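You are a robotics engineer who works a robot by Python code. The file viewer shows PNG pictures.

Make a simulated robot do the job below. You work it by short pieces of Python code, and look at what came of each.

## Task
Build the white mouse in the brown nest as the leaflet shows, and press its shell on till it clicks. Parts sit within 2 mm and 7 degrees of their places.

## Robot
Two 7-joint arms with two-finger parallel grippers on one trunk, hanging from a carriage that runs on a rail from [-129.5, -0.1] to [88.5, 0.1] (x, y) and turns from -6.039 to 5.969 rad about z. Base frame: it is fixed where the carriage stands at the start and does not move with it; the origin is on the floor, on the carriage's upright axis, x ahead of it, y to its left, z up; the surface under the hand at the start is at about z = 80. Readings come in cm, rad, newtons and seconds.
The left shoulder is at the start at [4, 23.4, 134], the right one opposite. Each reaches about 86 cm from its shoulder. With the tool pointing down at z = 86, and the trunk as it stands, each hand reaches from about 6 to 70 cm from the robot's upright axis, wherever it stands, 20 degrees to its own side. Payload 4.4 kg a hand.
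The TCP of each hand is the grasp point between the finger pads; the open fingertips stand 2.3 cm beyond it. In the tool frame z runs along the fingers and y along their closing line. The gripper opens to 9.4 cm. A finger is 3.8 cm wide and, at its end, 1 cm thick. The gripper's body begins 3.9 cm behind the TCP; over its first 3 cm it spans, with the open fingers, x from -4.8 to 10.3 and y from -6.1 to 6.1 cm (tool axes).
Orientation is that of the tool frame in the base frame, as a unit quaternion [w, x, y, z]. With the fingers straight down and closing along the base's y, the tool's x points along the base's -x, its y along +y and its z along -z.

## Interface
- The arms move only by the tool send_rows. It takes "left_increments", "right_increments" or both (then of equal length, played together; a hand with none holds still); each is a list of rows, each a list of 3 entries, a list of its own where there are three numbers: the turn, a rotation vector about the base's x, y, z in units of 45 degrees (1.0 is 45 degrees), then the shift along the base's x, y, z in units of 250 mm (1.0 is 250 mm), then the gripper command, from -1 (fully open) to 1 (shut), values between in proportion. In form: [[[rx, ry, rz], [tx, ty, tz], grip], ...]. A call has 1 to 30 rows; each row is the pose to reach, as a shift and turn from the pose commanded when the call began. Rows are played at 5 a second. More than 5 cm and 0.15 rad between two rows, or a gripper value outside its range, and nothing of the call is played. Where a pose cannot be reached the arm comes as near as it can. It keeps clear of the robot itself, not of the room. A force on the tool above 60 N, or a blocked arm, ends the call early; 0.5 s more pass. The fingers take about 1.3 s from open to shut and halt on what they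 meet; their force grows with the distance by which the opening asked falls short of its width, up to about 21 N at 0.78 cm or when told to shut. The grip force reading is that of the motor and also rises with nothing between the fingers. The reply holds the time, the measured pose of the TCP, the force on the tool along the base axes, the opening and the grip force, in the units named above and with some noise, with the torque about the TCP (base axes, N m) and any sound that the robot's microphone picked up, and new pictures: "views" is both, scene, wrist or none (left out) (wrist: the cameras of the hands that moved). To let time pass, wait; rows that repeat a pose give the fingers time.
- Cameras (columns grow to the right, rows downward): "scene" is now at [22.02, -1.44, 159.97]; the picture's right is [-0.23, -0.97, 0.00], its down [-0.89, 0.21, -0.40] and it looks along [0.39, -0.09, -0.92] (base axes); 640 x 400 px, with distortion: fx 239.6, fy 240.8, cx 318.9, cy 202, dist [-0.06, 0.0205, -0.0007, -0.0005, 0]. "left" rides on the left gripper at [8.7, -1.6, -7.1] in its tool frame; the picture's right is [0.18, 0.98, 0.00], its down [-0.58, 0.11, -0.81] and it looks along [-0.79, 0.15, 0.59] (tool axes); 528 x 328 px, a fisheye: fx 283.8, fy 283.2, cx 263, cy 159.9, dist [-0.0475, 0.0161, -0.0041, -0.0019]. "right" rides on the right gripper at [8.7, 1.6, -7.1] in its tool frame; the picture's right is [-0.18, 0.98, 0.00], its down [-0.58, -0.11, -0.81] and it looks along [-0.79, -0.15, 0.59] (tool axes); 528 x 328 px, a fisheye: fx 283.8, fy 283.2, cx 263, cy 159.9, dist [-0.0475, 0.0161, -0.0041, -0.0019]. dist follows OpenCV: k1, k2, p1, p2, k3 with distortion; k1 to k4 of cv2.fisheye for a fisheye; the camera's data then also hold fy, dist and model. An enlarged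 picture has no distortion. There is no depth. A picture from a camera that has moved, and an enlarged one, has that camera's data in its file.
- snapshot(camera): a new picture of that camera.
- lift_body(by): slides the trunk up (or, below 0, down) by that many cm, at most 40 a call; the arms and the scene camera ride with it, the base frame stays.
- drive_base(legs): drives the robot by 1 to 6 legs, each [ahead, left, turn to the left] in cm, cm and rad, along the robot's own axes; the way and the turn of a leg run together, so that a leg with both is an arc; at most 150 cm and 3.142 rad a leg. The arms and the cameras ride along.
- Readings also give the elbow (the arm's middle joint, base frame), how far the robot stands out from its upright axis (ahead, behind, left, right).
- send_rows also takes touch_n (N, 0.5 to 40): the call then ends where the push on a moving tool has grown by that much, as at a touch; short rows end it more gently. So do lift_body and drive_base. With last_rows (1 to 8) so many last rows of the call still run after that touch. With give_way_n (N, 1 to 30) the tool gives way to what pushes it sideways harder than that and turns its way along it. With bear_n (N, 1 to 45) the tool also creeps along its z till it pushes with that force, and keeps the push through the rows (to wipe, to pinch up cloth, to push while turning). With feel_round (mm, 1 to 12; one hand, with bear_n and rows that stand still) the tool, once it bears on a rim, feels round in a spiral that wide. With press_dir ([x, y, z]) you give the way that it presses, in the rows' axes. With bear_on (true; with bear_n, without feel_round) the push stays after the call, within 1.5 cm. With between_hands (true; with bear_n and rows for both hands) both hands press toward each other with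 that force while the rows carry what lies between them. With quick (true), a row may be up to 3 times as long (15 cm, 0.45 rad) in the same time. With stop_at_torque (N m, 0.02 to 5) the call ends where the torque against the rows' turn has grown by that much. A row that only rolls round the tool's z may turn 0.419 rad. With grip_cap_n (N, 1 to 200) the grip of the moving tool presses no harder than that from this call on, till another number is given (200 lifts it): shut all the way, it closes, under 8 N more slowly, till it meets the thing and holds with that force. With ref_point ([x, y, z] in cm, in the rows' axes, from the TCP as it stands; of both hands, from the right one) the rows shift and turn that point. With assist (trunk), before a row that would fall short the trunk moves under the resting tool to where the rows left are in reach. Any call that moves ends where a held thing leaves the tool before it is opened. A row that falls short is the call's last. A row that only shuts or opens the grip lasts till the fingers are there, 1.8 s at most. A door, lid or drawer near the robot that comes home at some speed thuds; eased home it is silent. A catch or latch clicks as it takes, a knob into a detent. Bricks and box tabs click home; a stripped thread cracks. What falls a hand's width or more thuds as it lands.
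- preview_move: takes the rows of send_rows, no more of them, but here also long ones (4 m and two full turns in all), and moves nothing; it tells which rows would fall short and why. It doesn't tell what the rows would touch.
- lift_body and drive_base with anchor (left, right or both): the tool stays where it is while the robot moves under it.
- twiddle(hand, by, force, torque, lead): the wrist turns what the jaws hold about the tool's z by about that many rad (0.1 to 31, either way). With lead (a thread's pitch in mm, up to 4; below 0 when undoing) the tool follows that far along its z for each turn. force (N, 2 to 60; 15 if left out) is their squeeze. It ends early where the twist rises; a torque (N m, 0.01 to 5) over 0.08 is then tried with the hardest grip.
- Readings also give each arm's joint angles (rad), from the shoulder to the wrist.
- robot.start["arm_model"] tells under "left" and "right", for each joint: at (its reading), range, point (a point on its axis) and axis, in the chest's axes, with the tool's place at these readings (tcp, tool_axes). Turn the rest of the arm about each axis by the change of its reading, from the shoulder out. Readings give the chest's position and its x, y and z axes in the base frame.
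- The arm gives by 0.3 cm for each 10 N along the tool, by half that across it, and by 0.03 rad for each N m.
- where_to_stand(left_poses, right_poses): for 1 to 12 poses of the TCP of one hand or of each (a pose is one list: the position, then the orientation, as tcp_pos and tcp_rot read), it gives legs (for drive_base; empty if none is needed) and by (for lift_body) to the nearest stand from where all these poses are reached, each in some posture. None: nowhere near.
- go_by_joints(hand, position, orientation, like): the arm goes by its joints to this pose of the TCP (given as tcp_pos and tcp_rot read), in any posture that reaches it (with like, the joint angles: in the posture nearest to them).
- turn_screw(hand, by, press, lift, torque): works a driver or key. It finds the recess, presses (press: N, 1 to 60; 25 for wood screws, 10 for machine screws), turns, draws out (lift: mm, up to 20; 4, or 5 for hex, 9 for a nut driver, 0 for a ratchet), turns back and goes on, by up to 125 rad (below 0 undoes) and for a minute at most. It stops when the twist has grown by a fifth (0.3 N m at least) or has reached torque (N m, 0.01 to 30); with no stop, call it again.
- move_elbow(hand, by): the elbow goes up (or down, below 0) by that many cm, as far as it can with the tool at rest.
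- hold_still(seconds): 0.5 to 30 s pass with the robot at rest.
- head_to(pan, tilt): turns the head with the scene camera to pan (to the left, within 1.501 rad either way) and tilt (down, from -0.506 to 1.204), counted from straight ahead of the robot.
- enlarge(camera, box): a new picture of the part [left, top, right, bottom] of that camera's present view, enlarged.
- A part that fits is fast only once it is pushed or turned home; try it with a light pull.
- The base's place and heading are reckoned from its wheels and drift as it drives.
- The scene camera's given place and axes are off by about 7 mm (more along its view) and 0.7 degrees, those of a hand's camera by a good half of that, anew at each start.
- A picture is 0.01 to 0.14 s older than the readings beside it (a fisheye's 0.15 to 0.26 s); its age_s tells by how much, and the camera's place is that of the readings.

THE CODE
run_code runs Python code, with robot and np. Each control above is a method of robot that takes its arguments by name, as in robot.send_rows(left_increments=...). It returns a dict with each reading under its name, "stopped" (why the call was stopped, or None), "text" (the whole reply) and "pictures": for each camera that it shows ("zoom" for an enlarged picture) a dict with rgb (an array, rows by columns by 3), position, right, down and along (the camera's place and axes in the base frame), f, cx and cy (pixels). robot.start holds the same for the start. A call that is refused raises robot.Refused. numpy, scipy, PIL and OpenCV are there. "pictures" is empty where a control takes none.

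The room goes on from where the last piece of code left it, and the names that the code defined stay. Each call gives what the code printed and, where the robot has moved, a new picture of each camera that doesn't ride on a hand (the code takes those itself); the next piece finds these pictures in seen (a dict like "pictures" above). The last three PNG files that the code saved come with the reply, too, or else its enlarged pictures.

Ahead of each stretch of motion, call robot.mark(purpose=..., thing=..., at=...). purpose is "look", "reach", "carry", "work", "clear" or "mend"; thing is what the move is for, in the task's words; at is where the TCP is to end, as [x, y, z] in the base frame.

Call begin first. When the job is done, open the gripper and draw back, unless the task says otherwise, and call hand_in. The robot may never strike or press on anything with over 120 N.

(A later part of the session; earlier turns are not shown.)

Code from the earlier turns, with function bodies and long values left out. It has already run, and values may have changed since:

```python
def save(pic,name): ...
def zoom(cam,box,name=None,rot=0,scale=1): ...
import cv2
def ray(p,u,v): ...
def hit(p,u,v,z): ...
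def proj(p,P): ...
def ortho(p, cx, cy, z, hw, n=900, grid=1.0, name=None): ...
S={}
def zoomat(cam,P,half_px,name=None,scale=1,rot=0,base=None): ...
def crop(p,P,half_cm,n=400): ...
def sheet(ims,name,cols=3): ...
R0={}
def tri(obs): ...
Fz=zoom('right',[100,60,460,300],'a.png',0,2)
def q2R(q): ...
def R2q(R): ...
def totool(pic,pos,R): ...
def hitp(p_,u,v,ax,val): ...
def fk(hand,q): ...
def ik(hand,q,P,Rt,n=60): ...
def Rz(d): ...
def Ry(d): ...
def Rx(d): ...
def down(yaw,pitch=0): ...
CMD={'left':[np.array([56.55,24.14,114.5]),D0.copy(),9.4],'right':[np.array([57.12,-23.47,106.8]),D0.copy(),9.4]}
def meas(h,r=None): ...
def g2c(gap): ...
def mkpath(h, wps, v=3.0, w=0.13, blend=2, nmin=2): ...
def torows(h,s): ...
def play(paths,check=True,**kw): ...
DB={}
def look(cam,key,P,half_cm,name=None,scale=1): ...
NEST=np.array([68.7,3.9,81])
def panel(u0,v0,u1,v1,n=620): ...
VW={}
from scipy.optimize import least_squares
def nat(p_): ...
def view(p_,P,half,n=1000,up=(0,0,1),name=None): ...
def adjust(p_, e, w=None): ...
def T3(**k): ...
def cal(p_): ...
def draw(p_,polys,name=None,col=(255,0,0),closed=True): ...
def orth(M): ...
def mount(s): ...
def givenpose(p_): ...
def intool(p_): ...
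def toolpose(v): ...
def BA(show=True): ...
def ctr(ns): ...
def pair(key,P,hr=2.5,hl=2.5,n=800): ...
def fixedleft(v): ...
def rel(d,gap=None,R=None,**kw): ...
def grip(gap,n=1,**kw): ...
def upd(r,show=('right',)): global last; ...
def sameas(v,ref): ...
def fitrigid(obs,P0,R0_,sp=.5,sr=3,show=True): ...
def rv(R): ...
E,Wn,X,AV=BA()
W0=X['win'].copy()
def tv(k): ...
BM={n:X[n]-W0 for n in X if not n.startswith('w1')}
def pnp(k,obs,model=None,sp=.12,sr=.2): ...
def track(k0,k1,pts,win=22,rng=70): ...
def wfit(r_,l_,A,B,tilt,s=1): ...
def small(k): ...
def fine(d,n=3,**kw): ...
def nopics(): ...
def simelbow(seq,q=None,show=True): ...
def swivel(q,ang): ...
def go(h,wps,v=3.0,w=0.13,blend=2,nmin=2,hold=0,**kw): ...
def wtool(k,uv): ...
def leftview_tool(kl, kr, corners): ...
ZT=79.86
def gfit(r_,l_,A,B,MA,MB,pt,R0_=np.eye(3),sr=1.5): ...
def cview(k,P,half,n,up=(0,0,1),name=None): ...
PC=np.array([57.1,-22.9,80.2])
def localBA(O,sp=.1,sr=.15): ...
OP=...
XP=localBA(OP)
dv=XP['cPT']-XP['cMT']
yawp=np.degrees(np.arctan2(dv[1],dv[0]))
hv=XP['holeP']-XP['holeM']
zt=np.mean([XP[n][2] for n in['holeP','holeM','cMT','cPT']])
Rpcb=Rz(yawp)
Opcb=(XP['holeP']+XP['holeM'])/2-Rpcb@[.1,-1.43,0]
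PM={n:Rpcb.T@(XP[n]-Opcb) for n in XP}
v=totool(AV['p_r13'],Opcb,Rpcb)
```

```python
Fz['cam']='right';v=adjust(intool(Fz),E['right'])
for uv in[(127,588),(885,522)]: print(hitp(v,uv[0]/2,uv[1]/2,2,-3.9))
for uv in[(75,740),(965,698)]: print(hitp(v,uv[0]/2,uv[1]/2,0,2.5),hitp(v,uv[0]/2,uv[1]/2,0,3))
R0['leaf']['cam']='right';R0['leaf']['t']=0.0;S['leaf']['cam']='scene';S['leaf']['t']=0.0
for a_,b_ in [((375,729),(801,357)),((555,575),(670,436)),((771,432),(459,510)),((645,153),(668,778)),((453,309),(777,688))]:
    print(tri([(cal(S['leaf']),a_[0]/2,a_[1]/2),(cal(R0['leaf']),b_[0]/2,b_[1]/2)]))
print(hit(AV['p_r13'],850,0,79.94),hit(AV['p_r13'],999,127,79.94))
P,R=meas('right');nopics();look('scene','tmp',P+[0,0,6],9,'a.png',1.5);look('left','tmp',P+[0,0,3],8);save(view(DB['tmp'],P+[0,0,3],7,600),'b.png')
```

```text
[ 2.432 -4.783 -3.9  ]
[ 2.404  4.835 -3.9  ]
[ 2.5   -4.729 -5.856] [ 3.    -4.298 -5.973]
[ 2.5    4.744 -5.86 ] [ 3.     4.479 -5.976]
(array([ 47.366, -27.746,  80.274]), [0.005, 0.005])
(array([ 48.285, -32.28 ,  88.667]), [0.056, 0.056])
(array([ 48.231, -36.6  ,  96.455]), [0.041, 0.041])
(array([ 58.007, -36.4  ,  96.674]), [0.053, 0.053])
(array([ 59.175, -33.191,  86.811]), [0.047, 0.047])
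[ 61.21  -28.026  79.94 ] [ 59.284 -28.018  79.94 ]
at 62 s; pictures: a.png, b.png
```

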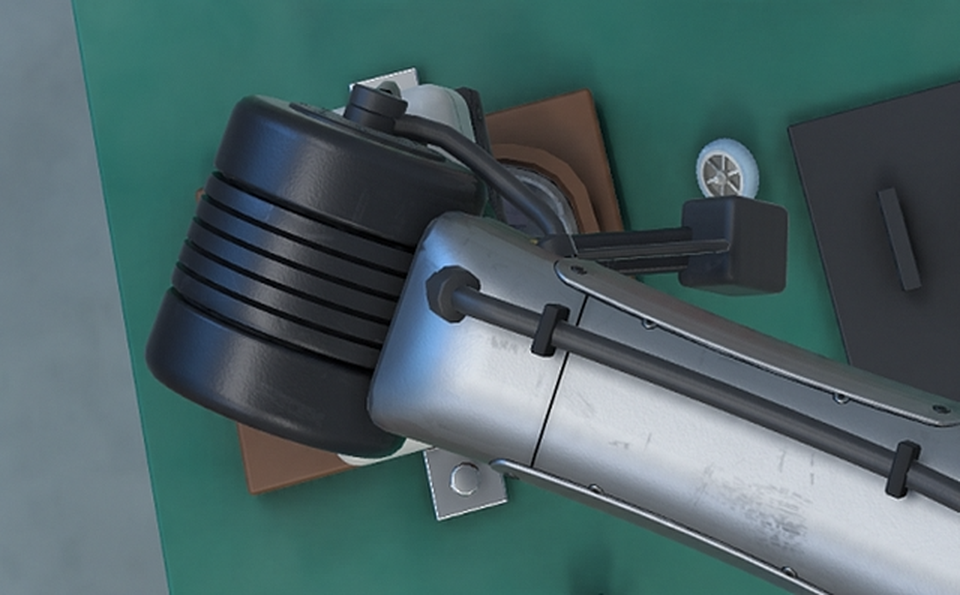

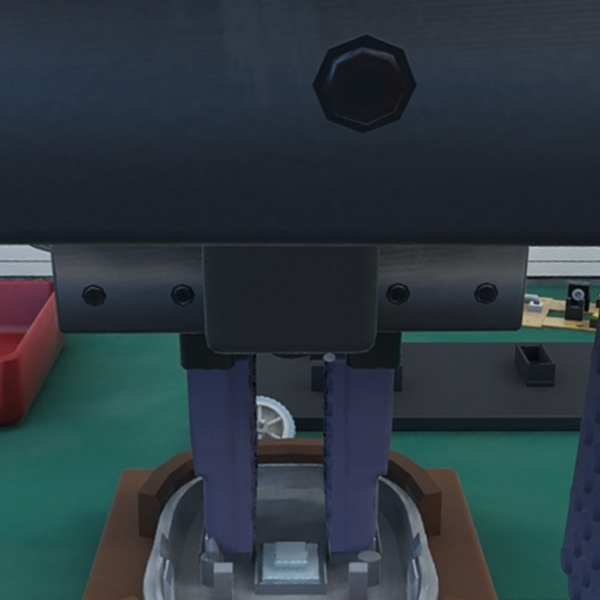

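```python
OFF=np.array([.13,-.06,.08]);Rg=down(90+yawp-.1)
Pg=Opcb+Rpcb@[-.025,-1.75,0]-OFF;Pg[2]=ZT+.16+.52+2.3
simelbow([(Pg+[0,0,5],Rg),(Pg,Rg)])
robot.mark(purpose='reach',thing='circuit board',at=list(Pg))
P0=CMD['right'][0]
r=go('right',[(P0+[0,0,4],None,1.68),(np.array([61,-14,89]),down(0),3.4),(Pg+[0,0,4],Rg,3.4),(Pg,Rg,3.4)],v=2.5,hold=2)
nopics();pair('24',Opcb+Rpcb@[0,-2.4,.4],3.2,0,900)
look('left','l24_nest',NEST,3.8);look('scene','s24_nest',NEST,5)
sheet([cview('l24_nest',W0+[0,-1,.3],3,600)['rgb'],cview('s24_nest',W0+[0,-1,.3],3.5,600,(1,0,0))['rgb']],'b.png',2)
```

```text
[ 56.8 -23.   87.8] [-0.61  0.15 -0.14  1.89  0.04 -1.26  0.51] [ 27.2 -28.5 116.8] 0.0
[ 56.8 -23.   82.8] [-0.55  0.13 -0.15  1.69  0.04 -1.13  0.5 ] [ 29.1 -28.  115.7] 0.0
EXTRA {'right_mean force': [0.31, 0.23, -0.34]}
right t 66.8 pos [ 56.96 -23.22  82.89] err [ 0.15 -0.19  0.05] [ 0.3 -0.5  0.2] F [0.8, -0.3, -0.2] T [0.0, -0.01, -0.03] gap 3.38 gf 0.2 elb [29.2, -27.59, 115.91] chest z 149.02
at 67 s; pictures: scene, a.png, b.png
```

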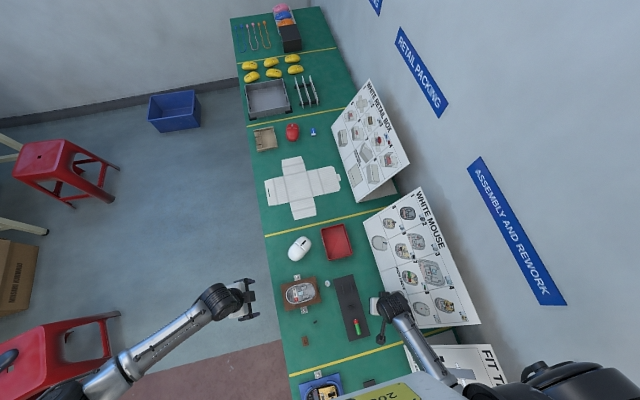

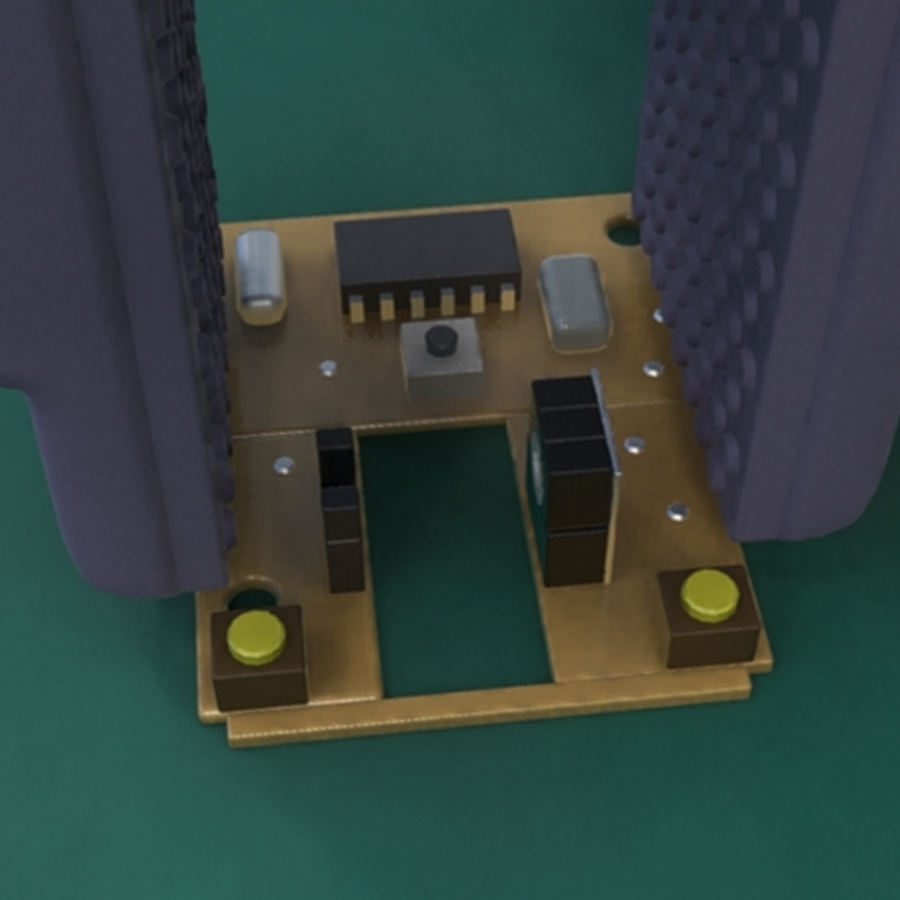

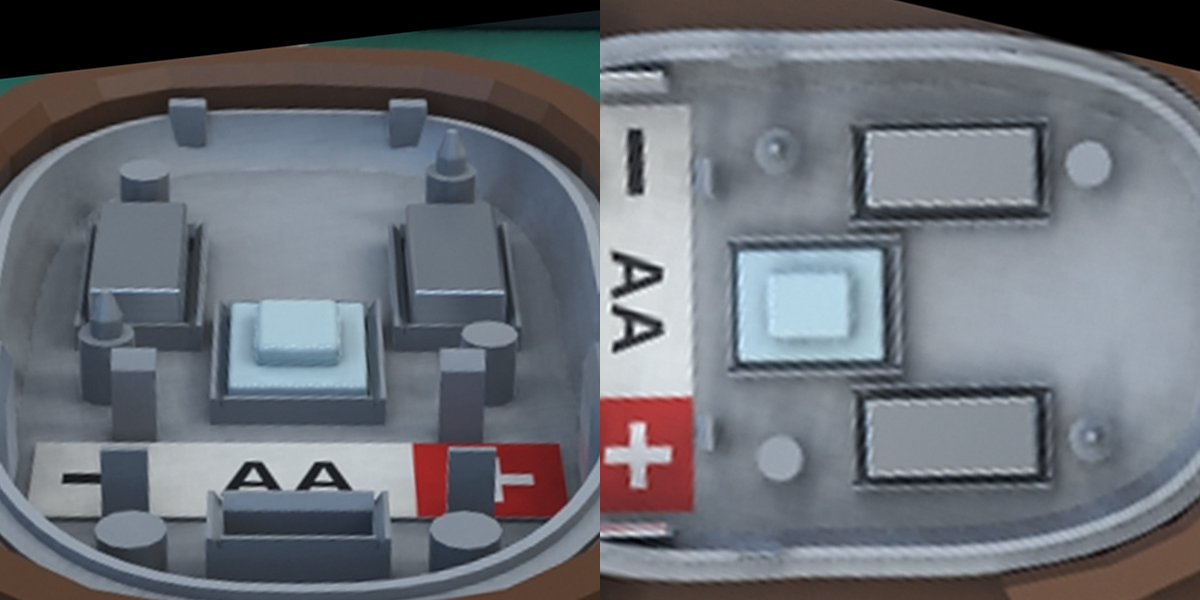

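```python
o24=dict(d3=(328,368),d4=(284,465),d6=(653,369),d7=(634,444),d8=(678,512),holeP=(625,231),swM=(256,634),swP=(710,592),btn=(441,337),eON=(620,471),eOT=(597,371))
RPT=down(90).T
Pt_,Rt_=fitrigid([(tv('r24'),uv,PM[n]) for n,uv in o24.items()],np.array([-1.75,0,2.82]),RPT)
print(Pt_,rv(Rt_@RPT.T),Pt_+Rt_@[-.025,-2.9,0])
c=Pt_+Rt_@[-.025,-2.9,0]
assert abs(c[1])<.2 and 2.66<c[2]<2.95
r=grip(0,3,grip_cap_n=8)
nopics();pair('25',Opcb+Rpcb@[0,-2.4,.4],3.2,0,900);
```

```text
res [-0.1  0.7 -0.3 -0.1 -0.4 -0.8 -0.9  0.4 -0.8 -0.9  1.4  0.2  0.1 -0.5  0.6 -0.  -0.3  0.6  0.5  1.4  0.1 -1. ]
[-1.589  0.024  2.76 ] [0.35 0.63 0.07] [1.311 0.053 2.728]
EXTRA {'right_mean force': [-0.17, -0.01, -0.05]}
right t 68.6 pos [ 56.96 -23.23  82.89] err [ 0.15 -0.2   0.05] [ 0.3 -0.5  0.2] F [0.2, 0.3, -0.3] T [-0.02, 0.01, -0.03] gap 1.97 gf 8.3 elb [29.2, -27.59, 115.91] chest z 149.02
at 69 s; pictures: scene, a.png
```

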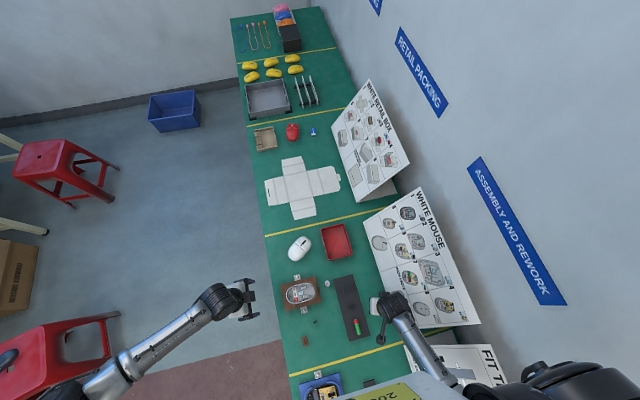

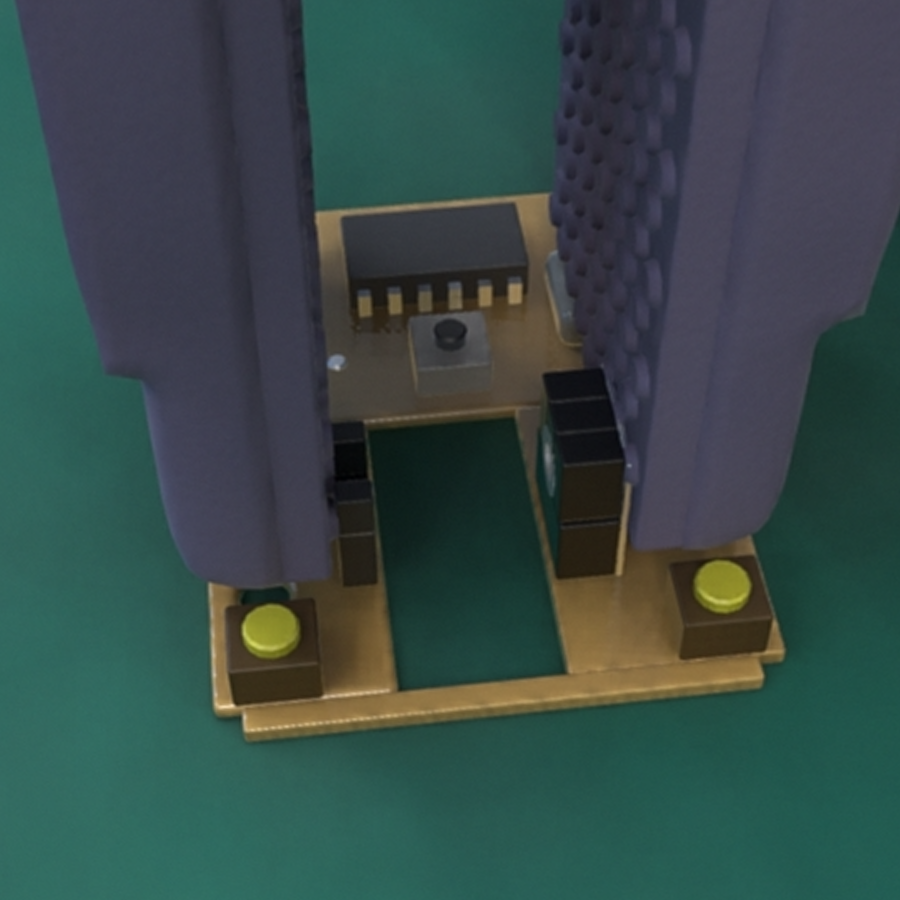

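```python
pbt=np.array([-1.6,-.025,2.76]);OFFN=np.array([.14,-.08,.03])
Rp=down(90);Pp=W0+[0,0,1.55]-Rp@pbt-OFFN
robot.mark(purpose='carry',thing='circuit board',at=list(Pp+[0,0,-.76]))
P0=CMD['right'][0]
r=go('right',[(P0+[0,.5,5.5],None,None),(Pp+[0,0,2.5],Rp,None),(Pp,Rp,None)],v=2.5,hold=2)
nopics();pair('26',W0+[0,-1.5,1.2],4.0,3.5,1000);
```

```text
EXTRA {'right_mean force': [0.01, 0.14, -0.93]}
right t 73.1 pos [68.37  1.89 86.1 ] err [ 0.11 -0.06  0.22] [ 0.1 -0.1  0. ] F [0.9, -0.3, 0.0] T [0.03, 0.04, 0.0] gap 1.97 gf 8.6 elb [49.7, -23.35, 111.81] chest z 149.02
at 73 s; pictures: scene, a.png, b.png
```

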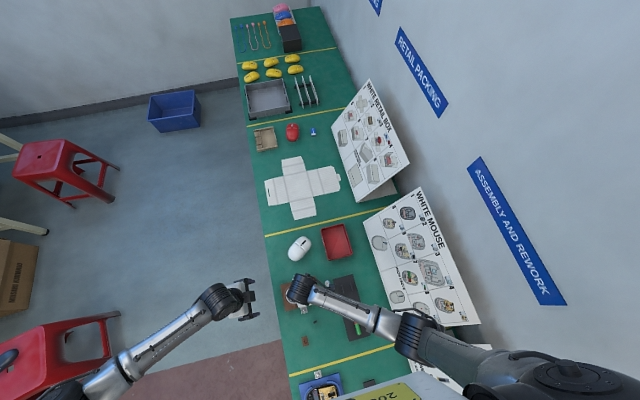

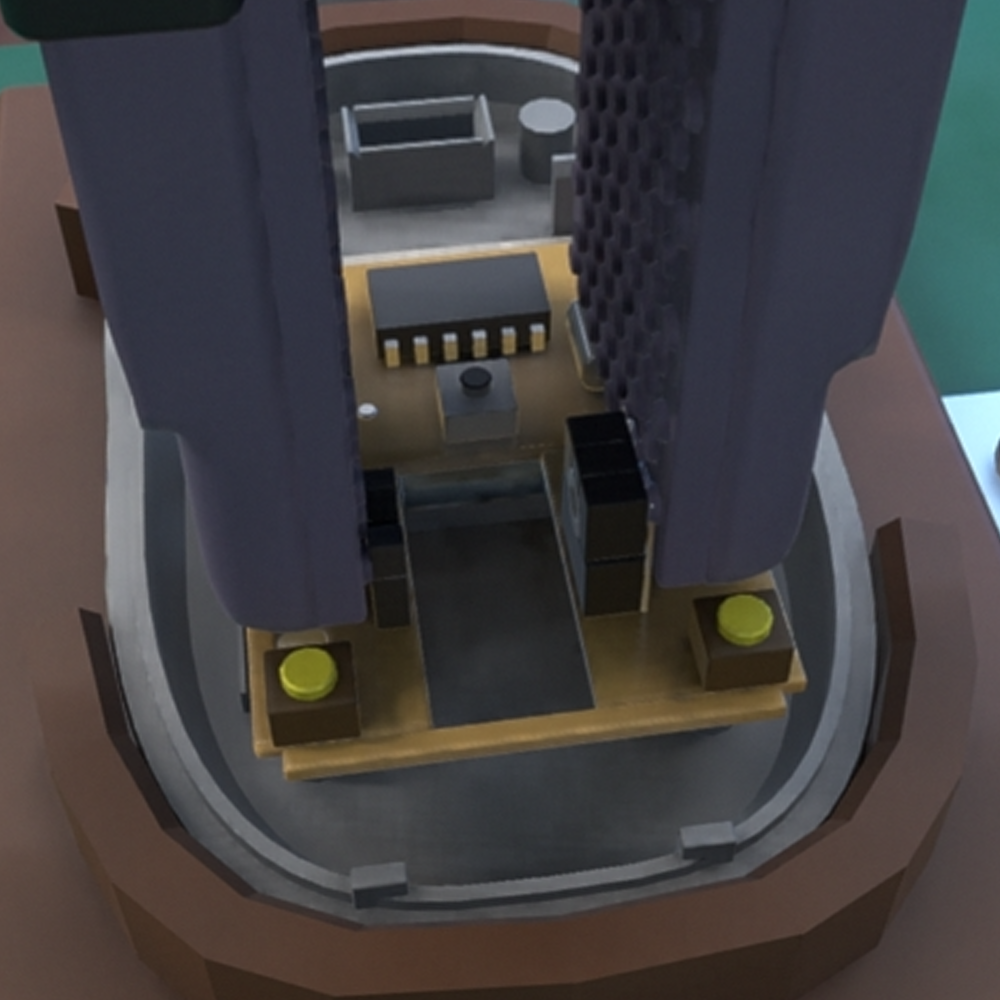

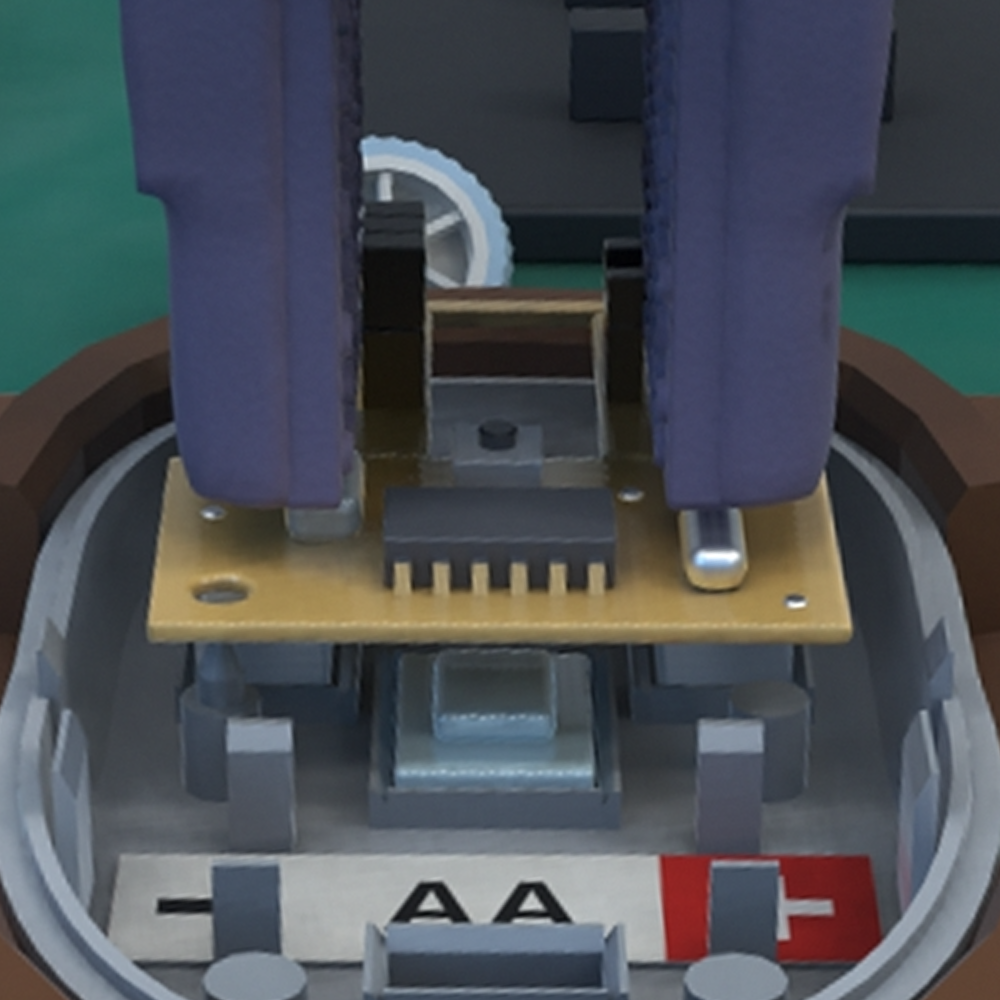

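```python
ro26=dict(tailP=(547,115),slotPN=(495,140),slotMN=(347,151),hookP=(707,833),hookM=(378,875),nestMT=(57,203))
lo26=dict(labPN=(120,854),labMN=(868,857),redN=(660,856),redT=(668,962),tailP=(255,978),tailM=(737,979),slotPT=(362,991),slotMT=(630,991))
r_=pnp('r26',ro26);l_=pnp('l26',lo26)
A26=dict(d3=(368,410),btn=(476,377),swM=(307,670),swP=(745,615));B26=dict(d1=(796,601),d3=(630,495),d5=(212,512),holeP=(221,590),btn=(497,428),cPT=(148,626),cMT=(851,628))
MP={n:(PM[n],) for n in PM}
w,Rw=gfit(r_,l_,A26,B26,MP,MP,pbt)
for hn,pn in(('holeP','pinPT'),('holeM','pinMN')): print(hn,w+Rw@PM[hn]-BM[pn])
```

```text
r26 pnp res [ 0.4 -1.6 -0.9 -0.4  1.5  0.5 -0.1  0.9  0.1 -1.1 -0.9  1.9] [ 0.06  -0.134 -0.157] [-0.161 -0.307  0.108]
l26 pnp res [-0.3  0.6  1.2 -0.3 -0.5 -0.9 -0.8 -0.8 -0.  -1.3 -0.3 -0.2  2.1  1.1 -1.3  1.6] [-0.038  0.011 -0.1  ] [-0.153  0.119  0.062]
off [ 0.087 -0.059 -0.052]
res [-0.9  1.7  0.2  1.9  1.7 -3.9  0.4  0.6 -0.7  3.5  0.1  0.6  1.4  0.2  0.9 -0.4  0.1  2.3 -0.5 -2.5  0.1 -3.9]
part [-0.03   0.067  1.454] [-1.05 -0.19  0.57] in tool [-1.651 -0.037  2.771]
holeP [-0.04   0.07   0.365]
holeM [0.016 0.07  0.411]
at 73 s; pictures: none, as the robot has not moved
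```

```python
P,R,g=CMD['right'];R2=Rz(-.45)@Rx(.6)@R;pv=np.array([0,0,2.76]);P=P+R@pv-R2@pv+[.012,-.055,0]
r=play({'right':[(P+[0,0,-z],R2,g) for z in(.1,.22,.36,.5,.62,.72,.72,.72,.72)]},touch_n=4)
nopics();pair('27',W0+[0,-1.5,1.0],4.0,3.5,1000);
```

```text
EXTRA {'right_mean force': [-0.14, 0.1, 0.23]}
right t 75.1 pos [68.46  1.86 85.21] err [ 0.19 -0.    0.05] [-0.1 -0.2  0.4] F [0.7, 0.3, -0.1] T [0.02, -0.03, 0.0] gap 1.97 gf 8.3 elb [49.7, -23.35, 111.81] chest z 149.02
at 75 s; pictures: scene, a.png, b.png
```

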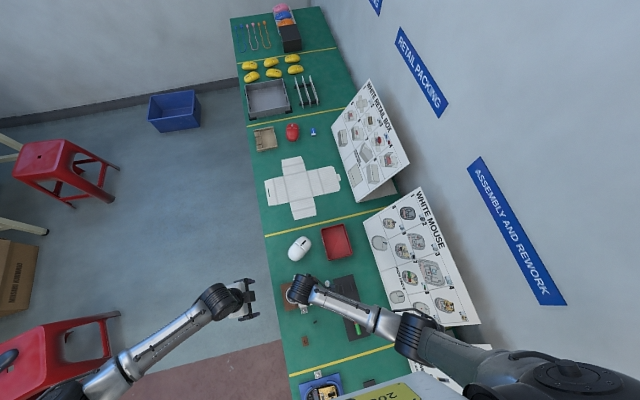

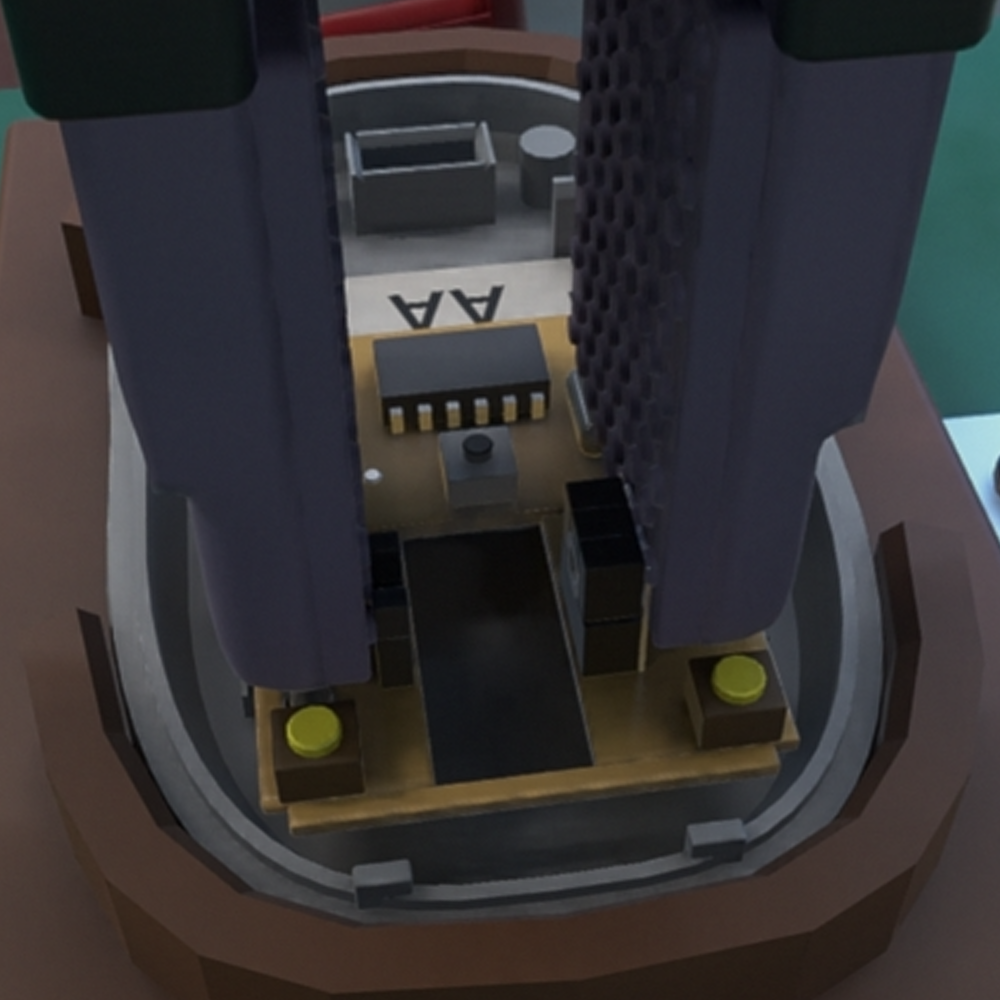

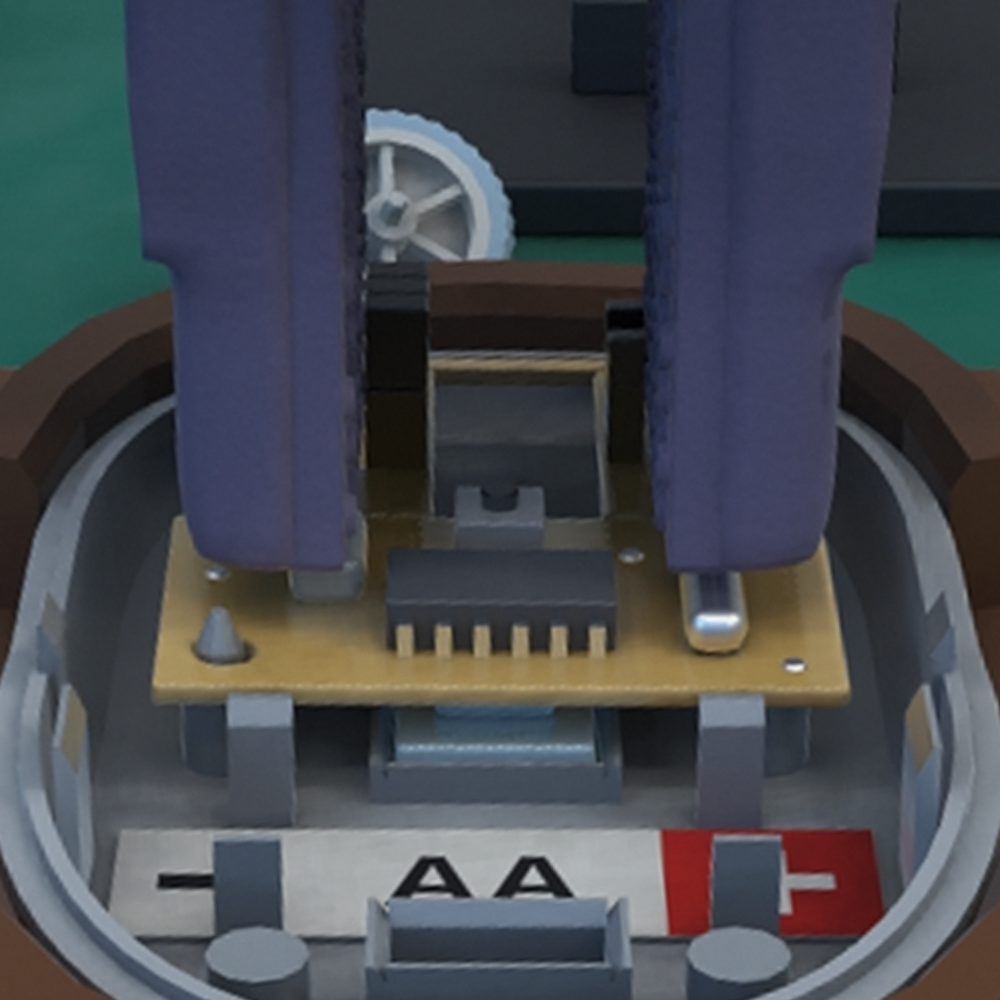

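```python
robot.mark(purpose='work',thing='circuit board',at=list(CMD['right'][0]+[0,0,-.15]))
r=fine([0,0,-.16],3)
robot.mark(purpose='clear',thing='circuit board',at=list(CMD['right'][0]+[0,0,.3]))
P,R,g=CMD['right']
r=play({'right':[(P+[0,0,.14],R,0),(P+[0,0,.14],R,2.7),(P+[0,0,.14],R,2.7)]})
WC=np.array([69.3,-6.8,80.9])
for k in ['r11','r1','s3','l11']: VW['w_'+k]=cview(k+'_wheel',WC,1.8,600,(1,0,0) if k[0]=='s' else (0,0,1))
R0['wheel']['cam']='right';R0['wheel']['t']=0.0;DB['r0_wheel']=R0['wheel'];VW['w_r0']=cview('r0_wheel',WC,1.8,600)
look('right','r28_wheel',WC,2.2)
nopics();sheet([VW['w_'+k]['rgb'] for k in ['r11','r1','s3','r0']],'a.png',2)
pair('28',W0+[0,-1.5,1.0],0,3.5,600);
```

```text
EXTRA {'right_mean force': [-0.54, -0.71, 5.15]}
right t 75.8 pos [68.47  1.87 85.18] err [0.2  0.01 0.18] [-0.2 -0.1  0.4] F [-0.3, -0.7, 5.2] T [-0.06, 0.08, 0.01] gap 1.97 gf 7.9 elb [49.88, -23.32, 111.83] chest z 149.02
EXTRA {'right_mean force': [0.11, 0.37, 0.15]}
right t 76.7 pos [68.47  1.88 85.18] err [0.2  0.02 0.04] [-0.1  0.   0. ] F [-0.2, 0.2, -0.7] T [0.02, 0.05, -0.05] gap 2.65 gf 0.0 elb [50.09, -23.04, 111.75] chest z 149.02
out of view r28_wheel 192.86748847648215 -80.43677492366265
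at 77 s; pictures: scene, a.png, b.png
```

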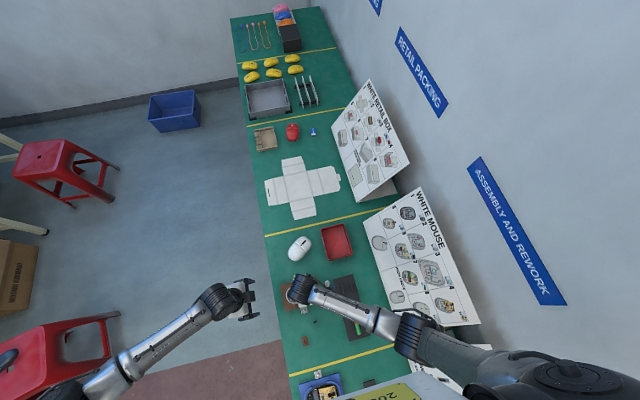

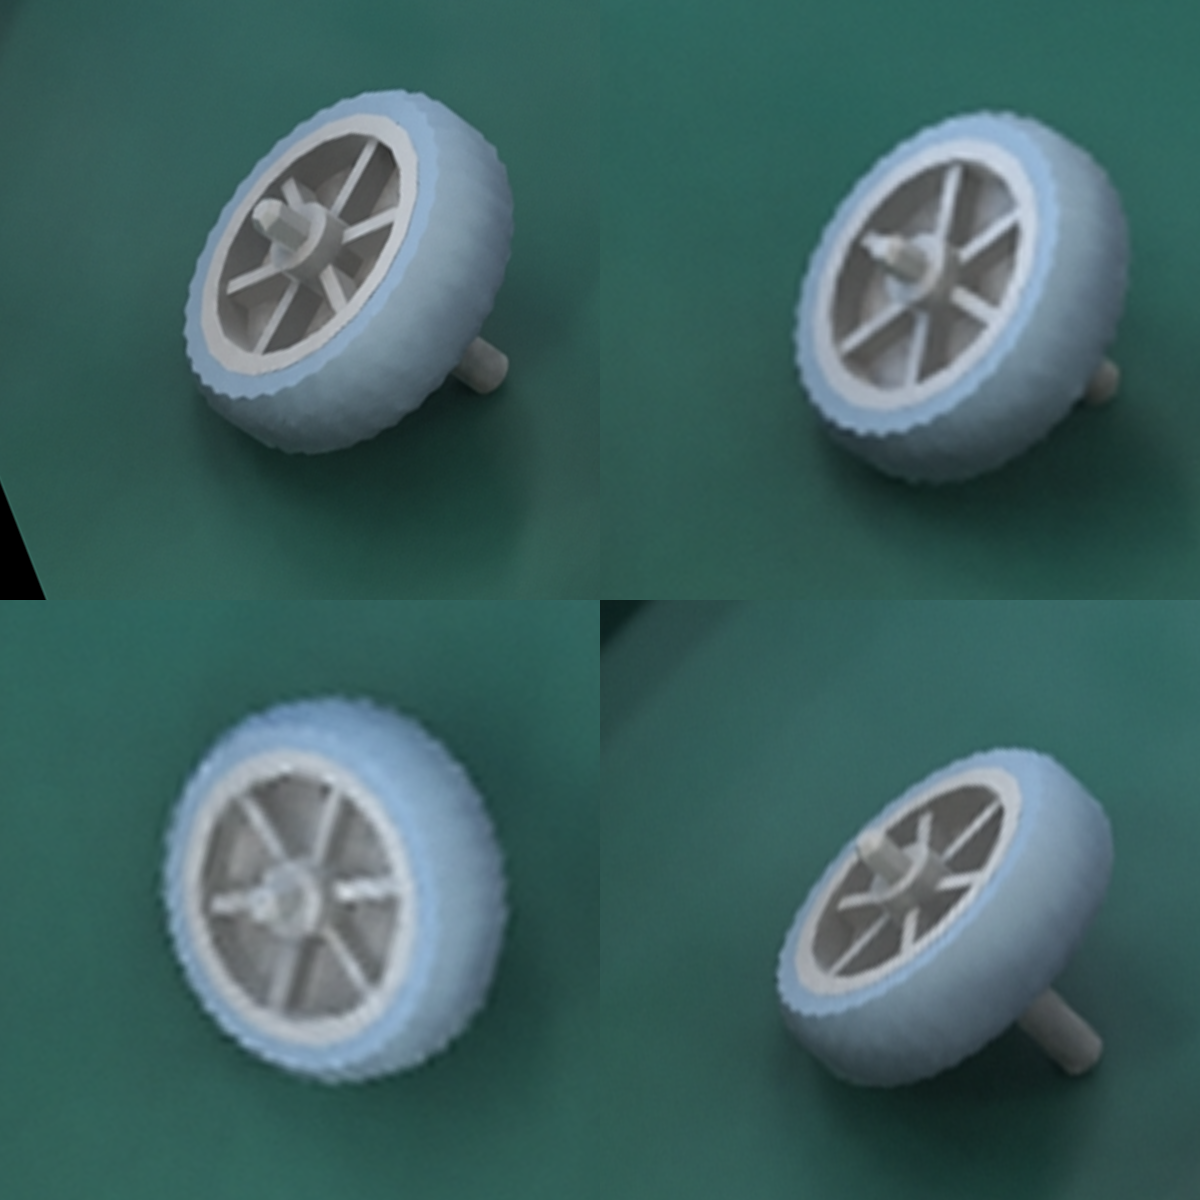

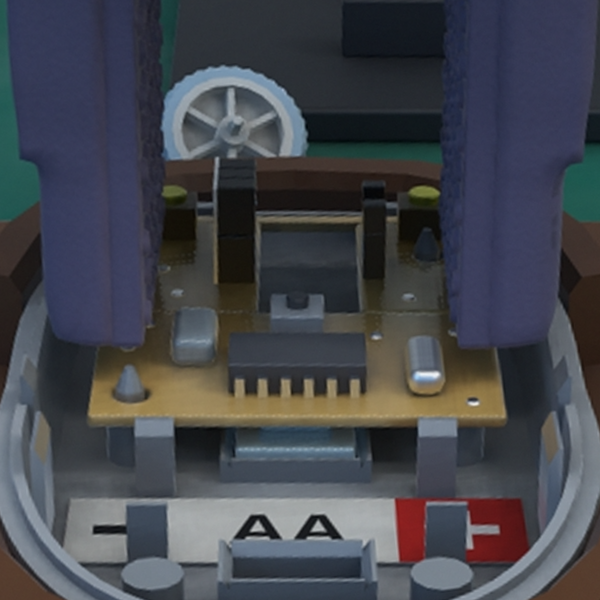

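```python
WO={'w_r11':dict(tip=(262,210),end=(491,371),ring=[(370,113),(418,175),(201,320),(243,373),(380,280),(258,182)]),
'w_r1':dict(tip=(273,243),ring=[(360,138),(437,225),(215,335),(285,410),(400,338),(252,208)]),
'w_s3':dict(tip=(254,309),ring=[(290,149),(414,305),(185,280),(315,442)]),
'w_r0':dict(tip=(266,241),end=(483,454),ring=[(390,167),(421,205),(198,360),(230,395)])}
def axv(az,el): return np.array([np.cos(el)*np.cos(az),np.cos(el)*np.sin(az),np.sin(el)])
def circ(C,n,r,k=180):
    u=np.cross(n,[0.3,0.1,1]);u/=np.linalg.norm(u);v=np.cross(n,u);t=np.linspace(0,2*np.pi,k,endpoint=False)[:,None];return C+r*(np.cos(t)*u+np.sin(t)*v)
def cdist(q,uv):
    return cv2.pointPolygonTest(cv2.convexHull(q.astype(np.float32)),(float(uv[0]),float(uv[1])),True)
def sdist(q,uv):
    from scipy.spatial import ConvexHull
    eq=ConvexHull(q).equations;return (np.atleast_2d(uv)@eq[:,:2].T+eq[:,2]).max(1)
def res(x):
    C=x[:3];n=axv(*x[3:5]);r=[]
    for i,(k,o) in enumerate(WO.items()):
        w=np.r_[x[8+3*i:11+3*i],0,0,0];v=adjust({a:b for a,b in VW[k].items() if a!='rgb'},E[VW[k]['cam']],w)
        r+=list(w[:3]/.08)+list((proj(v,C+n*x[6])[0]-o['tip'])/1.5)+list(sdist(proj(v,circ(C+n*.35,n,x[5])),o['ring'])/1.5)
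        if 'end' in o: r+=list((proj(v,C-n*x[7])[0]-o['end'])/2.5)
    return np.array(r)
s=least_squares(res,np.r_[WC,np.pi/2,.7,.88,.8,1.4,np.zeros(12)]);x=s.x;print(x[:3],np.degrees(x[3:5]),x[5:8],x[8:],np.abs(s.fun).max())
WCc=x[:3];Wn_=axv(*x[3:5])
def wheelpolys(C,n): return [circ(C+n*.35,n,1.08),circ(C-n*.35,n,1.08),(circ(C,n,1.17),(0,255,0)),np.array([C+n*x[6],C-n*x[7]]),circ(C-n*x[7],n,.15),circ(C+n*.7,n,.1)]
nopics();sheet([draw(adjust(VW[k],E[VW[k]['cam']],np.r_[x[8+3*i:11+3*i],0,0,0]),wheelpolys(WCc,Wn_)) for i,k in enumerate(WO)],'a.png',2)
z=look('scene','tmp',[24,-33,90],18)
if z: save(z,'b.png')
```

```text
[69.405 -7.075 80.929] [105.643  45.995] [0.895 0.764 1.312] [-0.107 -0.031 -0.087  0.055  0.034 -0.023  0.03  -0.112  0.024  0.021  0.109  0.087] 3.2274839108425795
at 77 s; pictures: a.png, b.png
```

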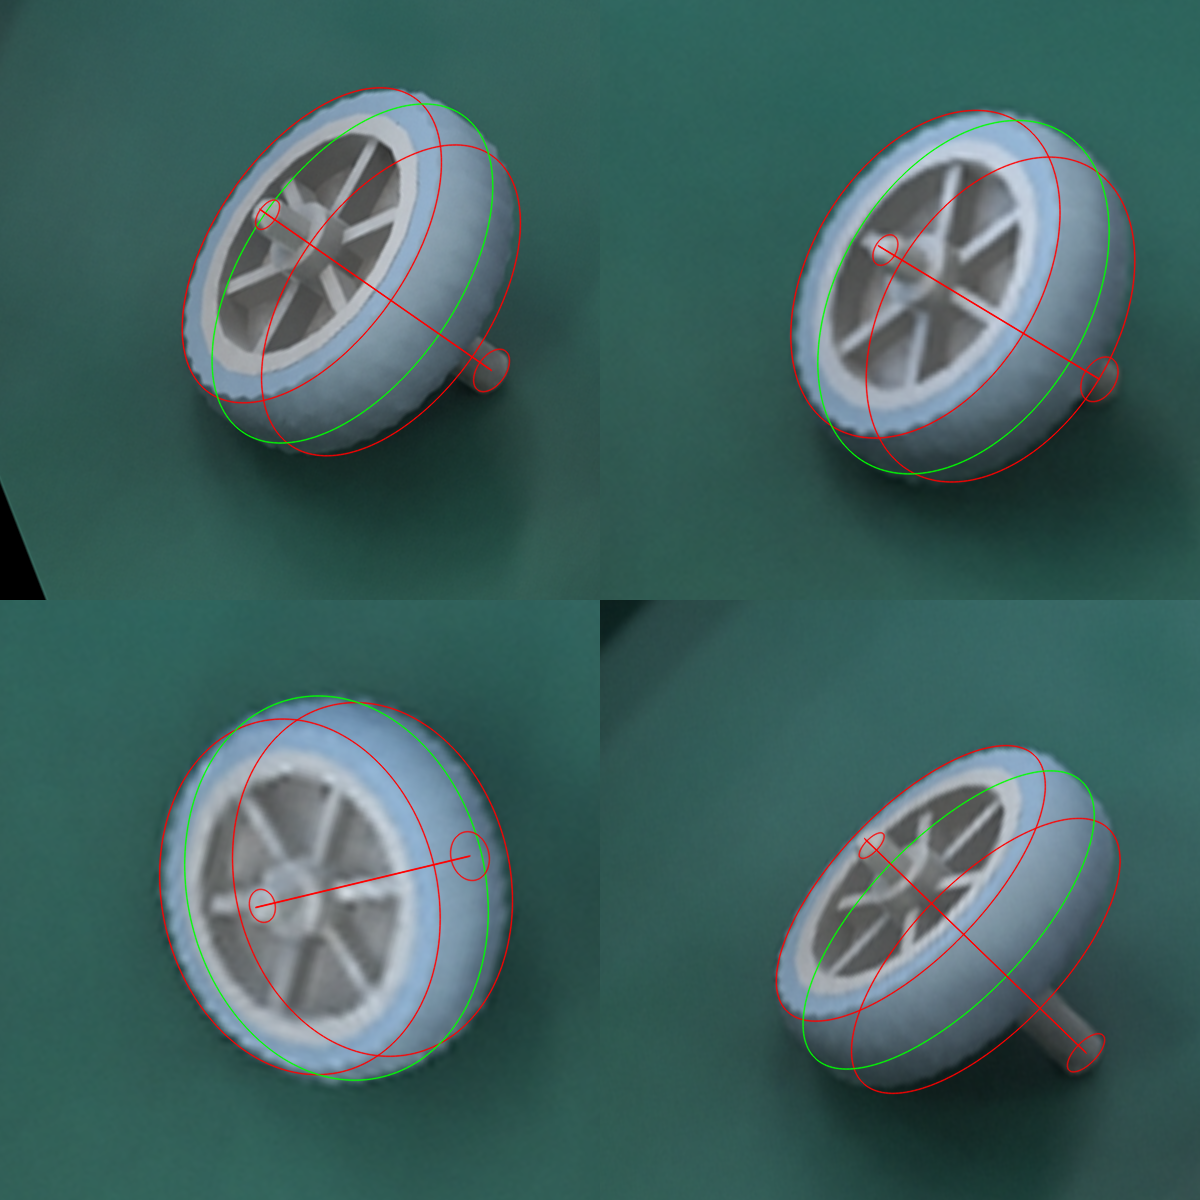

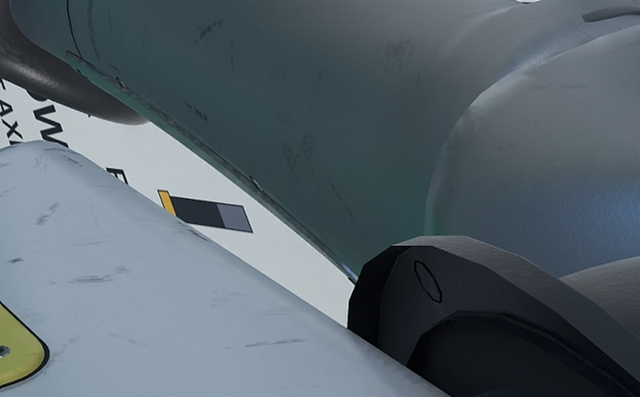

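```python
vs=adjust(DB['s3_wheel'],E['scene'],np.r_[x[14:17],0,0,0]);vr=adjust(DB['r11_wheel'],E['right'],np.r_[x[8:11],0,0,0])
n=Wn_;zt_=np.array([0,0,-1.]);zt_=zt_-n*(zt_@n);zt_/=np.linalg.norm(zt_);Rg=np.array([np.cross(-n,zt_),-n,zt_]).T
wt=np.array([-1.1,0,2.87]);Pg_true=WCc+n*.02-Rg@wt
print(Rg,Pg_true)
gap=1.3
pts={'lowfinger tip':[[sx*1.9,gap/2+1,2.3] for sx in(-1,1)],'low step':[[sx*1.9,gap/2+1.35,.3] for sx in(-1,1)],'rail':[[sx*2.45,4.8,-3.9] for sx in(-1,1)],'body':[[sx*3,5.8,-5.9] for sx in(-1,1)],'box':[[-4.8,1.7,-3.9]],'cam':[[10.3,3.5,-6],[8,3.5,-6]],'wrist':[[0,6,-16.2]]}
for k,v in pts.items(): print(k,[(Pg_true+Rg@np.array(a_)).round(2) for a_ in v])
nopics();sheet([ortho(vs,69.4,-7.5,80.45,3,550,.5),ortho(vr,69.4,-7.5,80.45,3,550,.5)],'a.png',2)
OFF=np.array([.12,-.08,.08]);Pg=Pg_true-OFF
P0=CMD['right'][0]
wps=[(P0+[0,0,3.5],None,2.7),(Pg-Rg[:,2]*3.5+[0,0,1],Rg,gap),(Pg-Rg[:,2]*1.5,Rg,gap)]
s=mkpath('right',wps,2.5,.13);print(len(s));print(robot.preview_move(right_increments=torows('right',s))['text'])
simelbow([(a_,b_) for a_,b_,_ in s[::4]+s[-1:]]);
```

```text
[[ 0.963  0.187 -0.194]
 [ 0.27  -0.669  0.693]
 [-0.    -0.719 -0.695]] [71.017 -8.753 82.938]
lowfinger tip [array([69.05, -8.78, 80.15]), array([72.71, -7.75, 80.15])]
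low step [array([ 69.5 , -10.4 ,  81.29]), array([73.16, -9.37, 81.29])]
rail [array([ 70.31, -15.33,  82.19]), array([ 75.03, -14.01,  82.19])]
body [array([ 70.36, -17.53,  82.86]), array([ 76.14, -15.91,  82.86])]
box [array([ 67.47, -13.89,  84.42])]
cam [array([ 82.75, -12.47,  84.59]), array([ 80.54, -13.09,  84.59])]
wrist [array([ 75.28, -23.99,  89.88])]
20
every row is in reach
[68.3  1.9 85.8] [ 0.05  0.07 -0.96  1.4   0.09 -1.36 -0.62] [ 49.8 -23.5 111.6] 0.0
[68.8 -0.3 88.3] [ 0.06  0.22 -1.02  1.58  0.19 -1.26 -0.85] [ 50.2 -29.1 112.1] 0.0
[69.7 -3.7 87.6] [ 0.15  0.42 -1.14  1.61  0.42 -0.92 -1.29] [ 52.6 -36.  114.2] 0.0
[70.5 -7.  87. ] [ 0.34  0.56 -1.38  1.54  0.89 -0.57 -1.92] [ 57.7 -40.8 117.8] 0.0
[ 71.4 -10.4  86.4] [ 0.34  0.58 -1.3   1.38  1.57 -0.66 -3.  ] [ 57.8 -41.5 118.2] 0.0143
[71.2 -9.7 83.9] [ 0.25  0.48 -1.13  1.23  1.57 -0.79 -3.  ] [ 56.  -38.3 115.9] 0.03
at 77 s; pictures: scene, a.png
```

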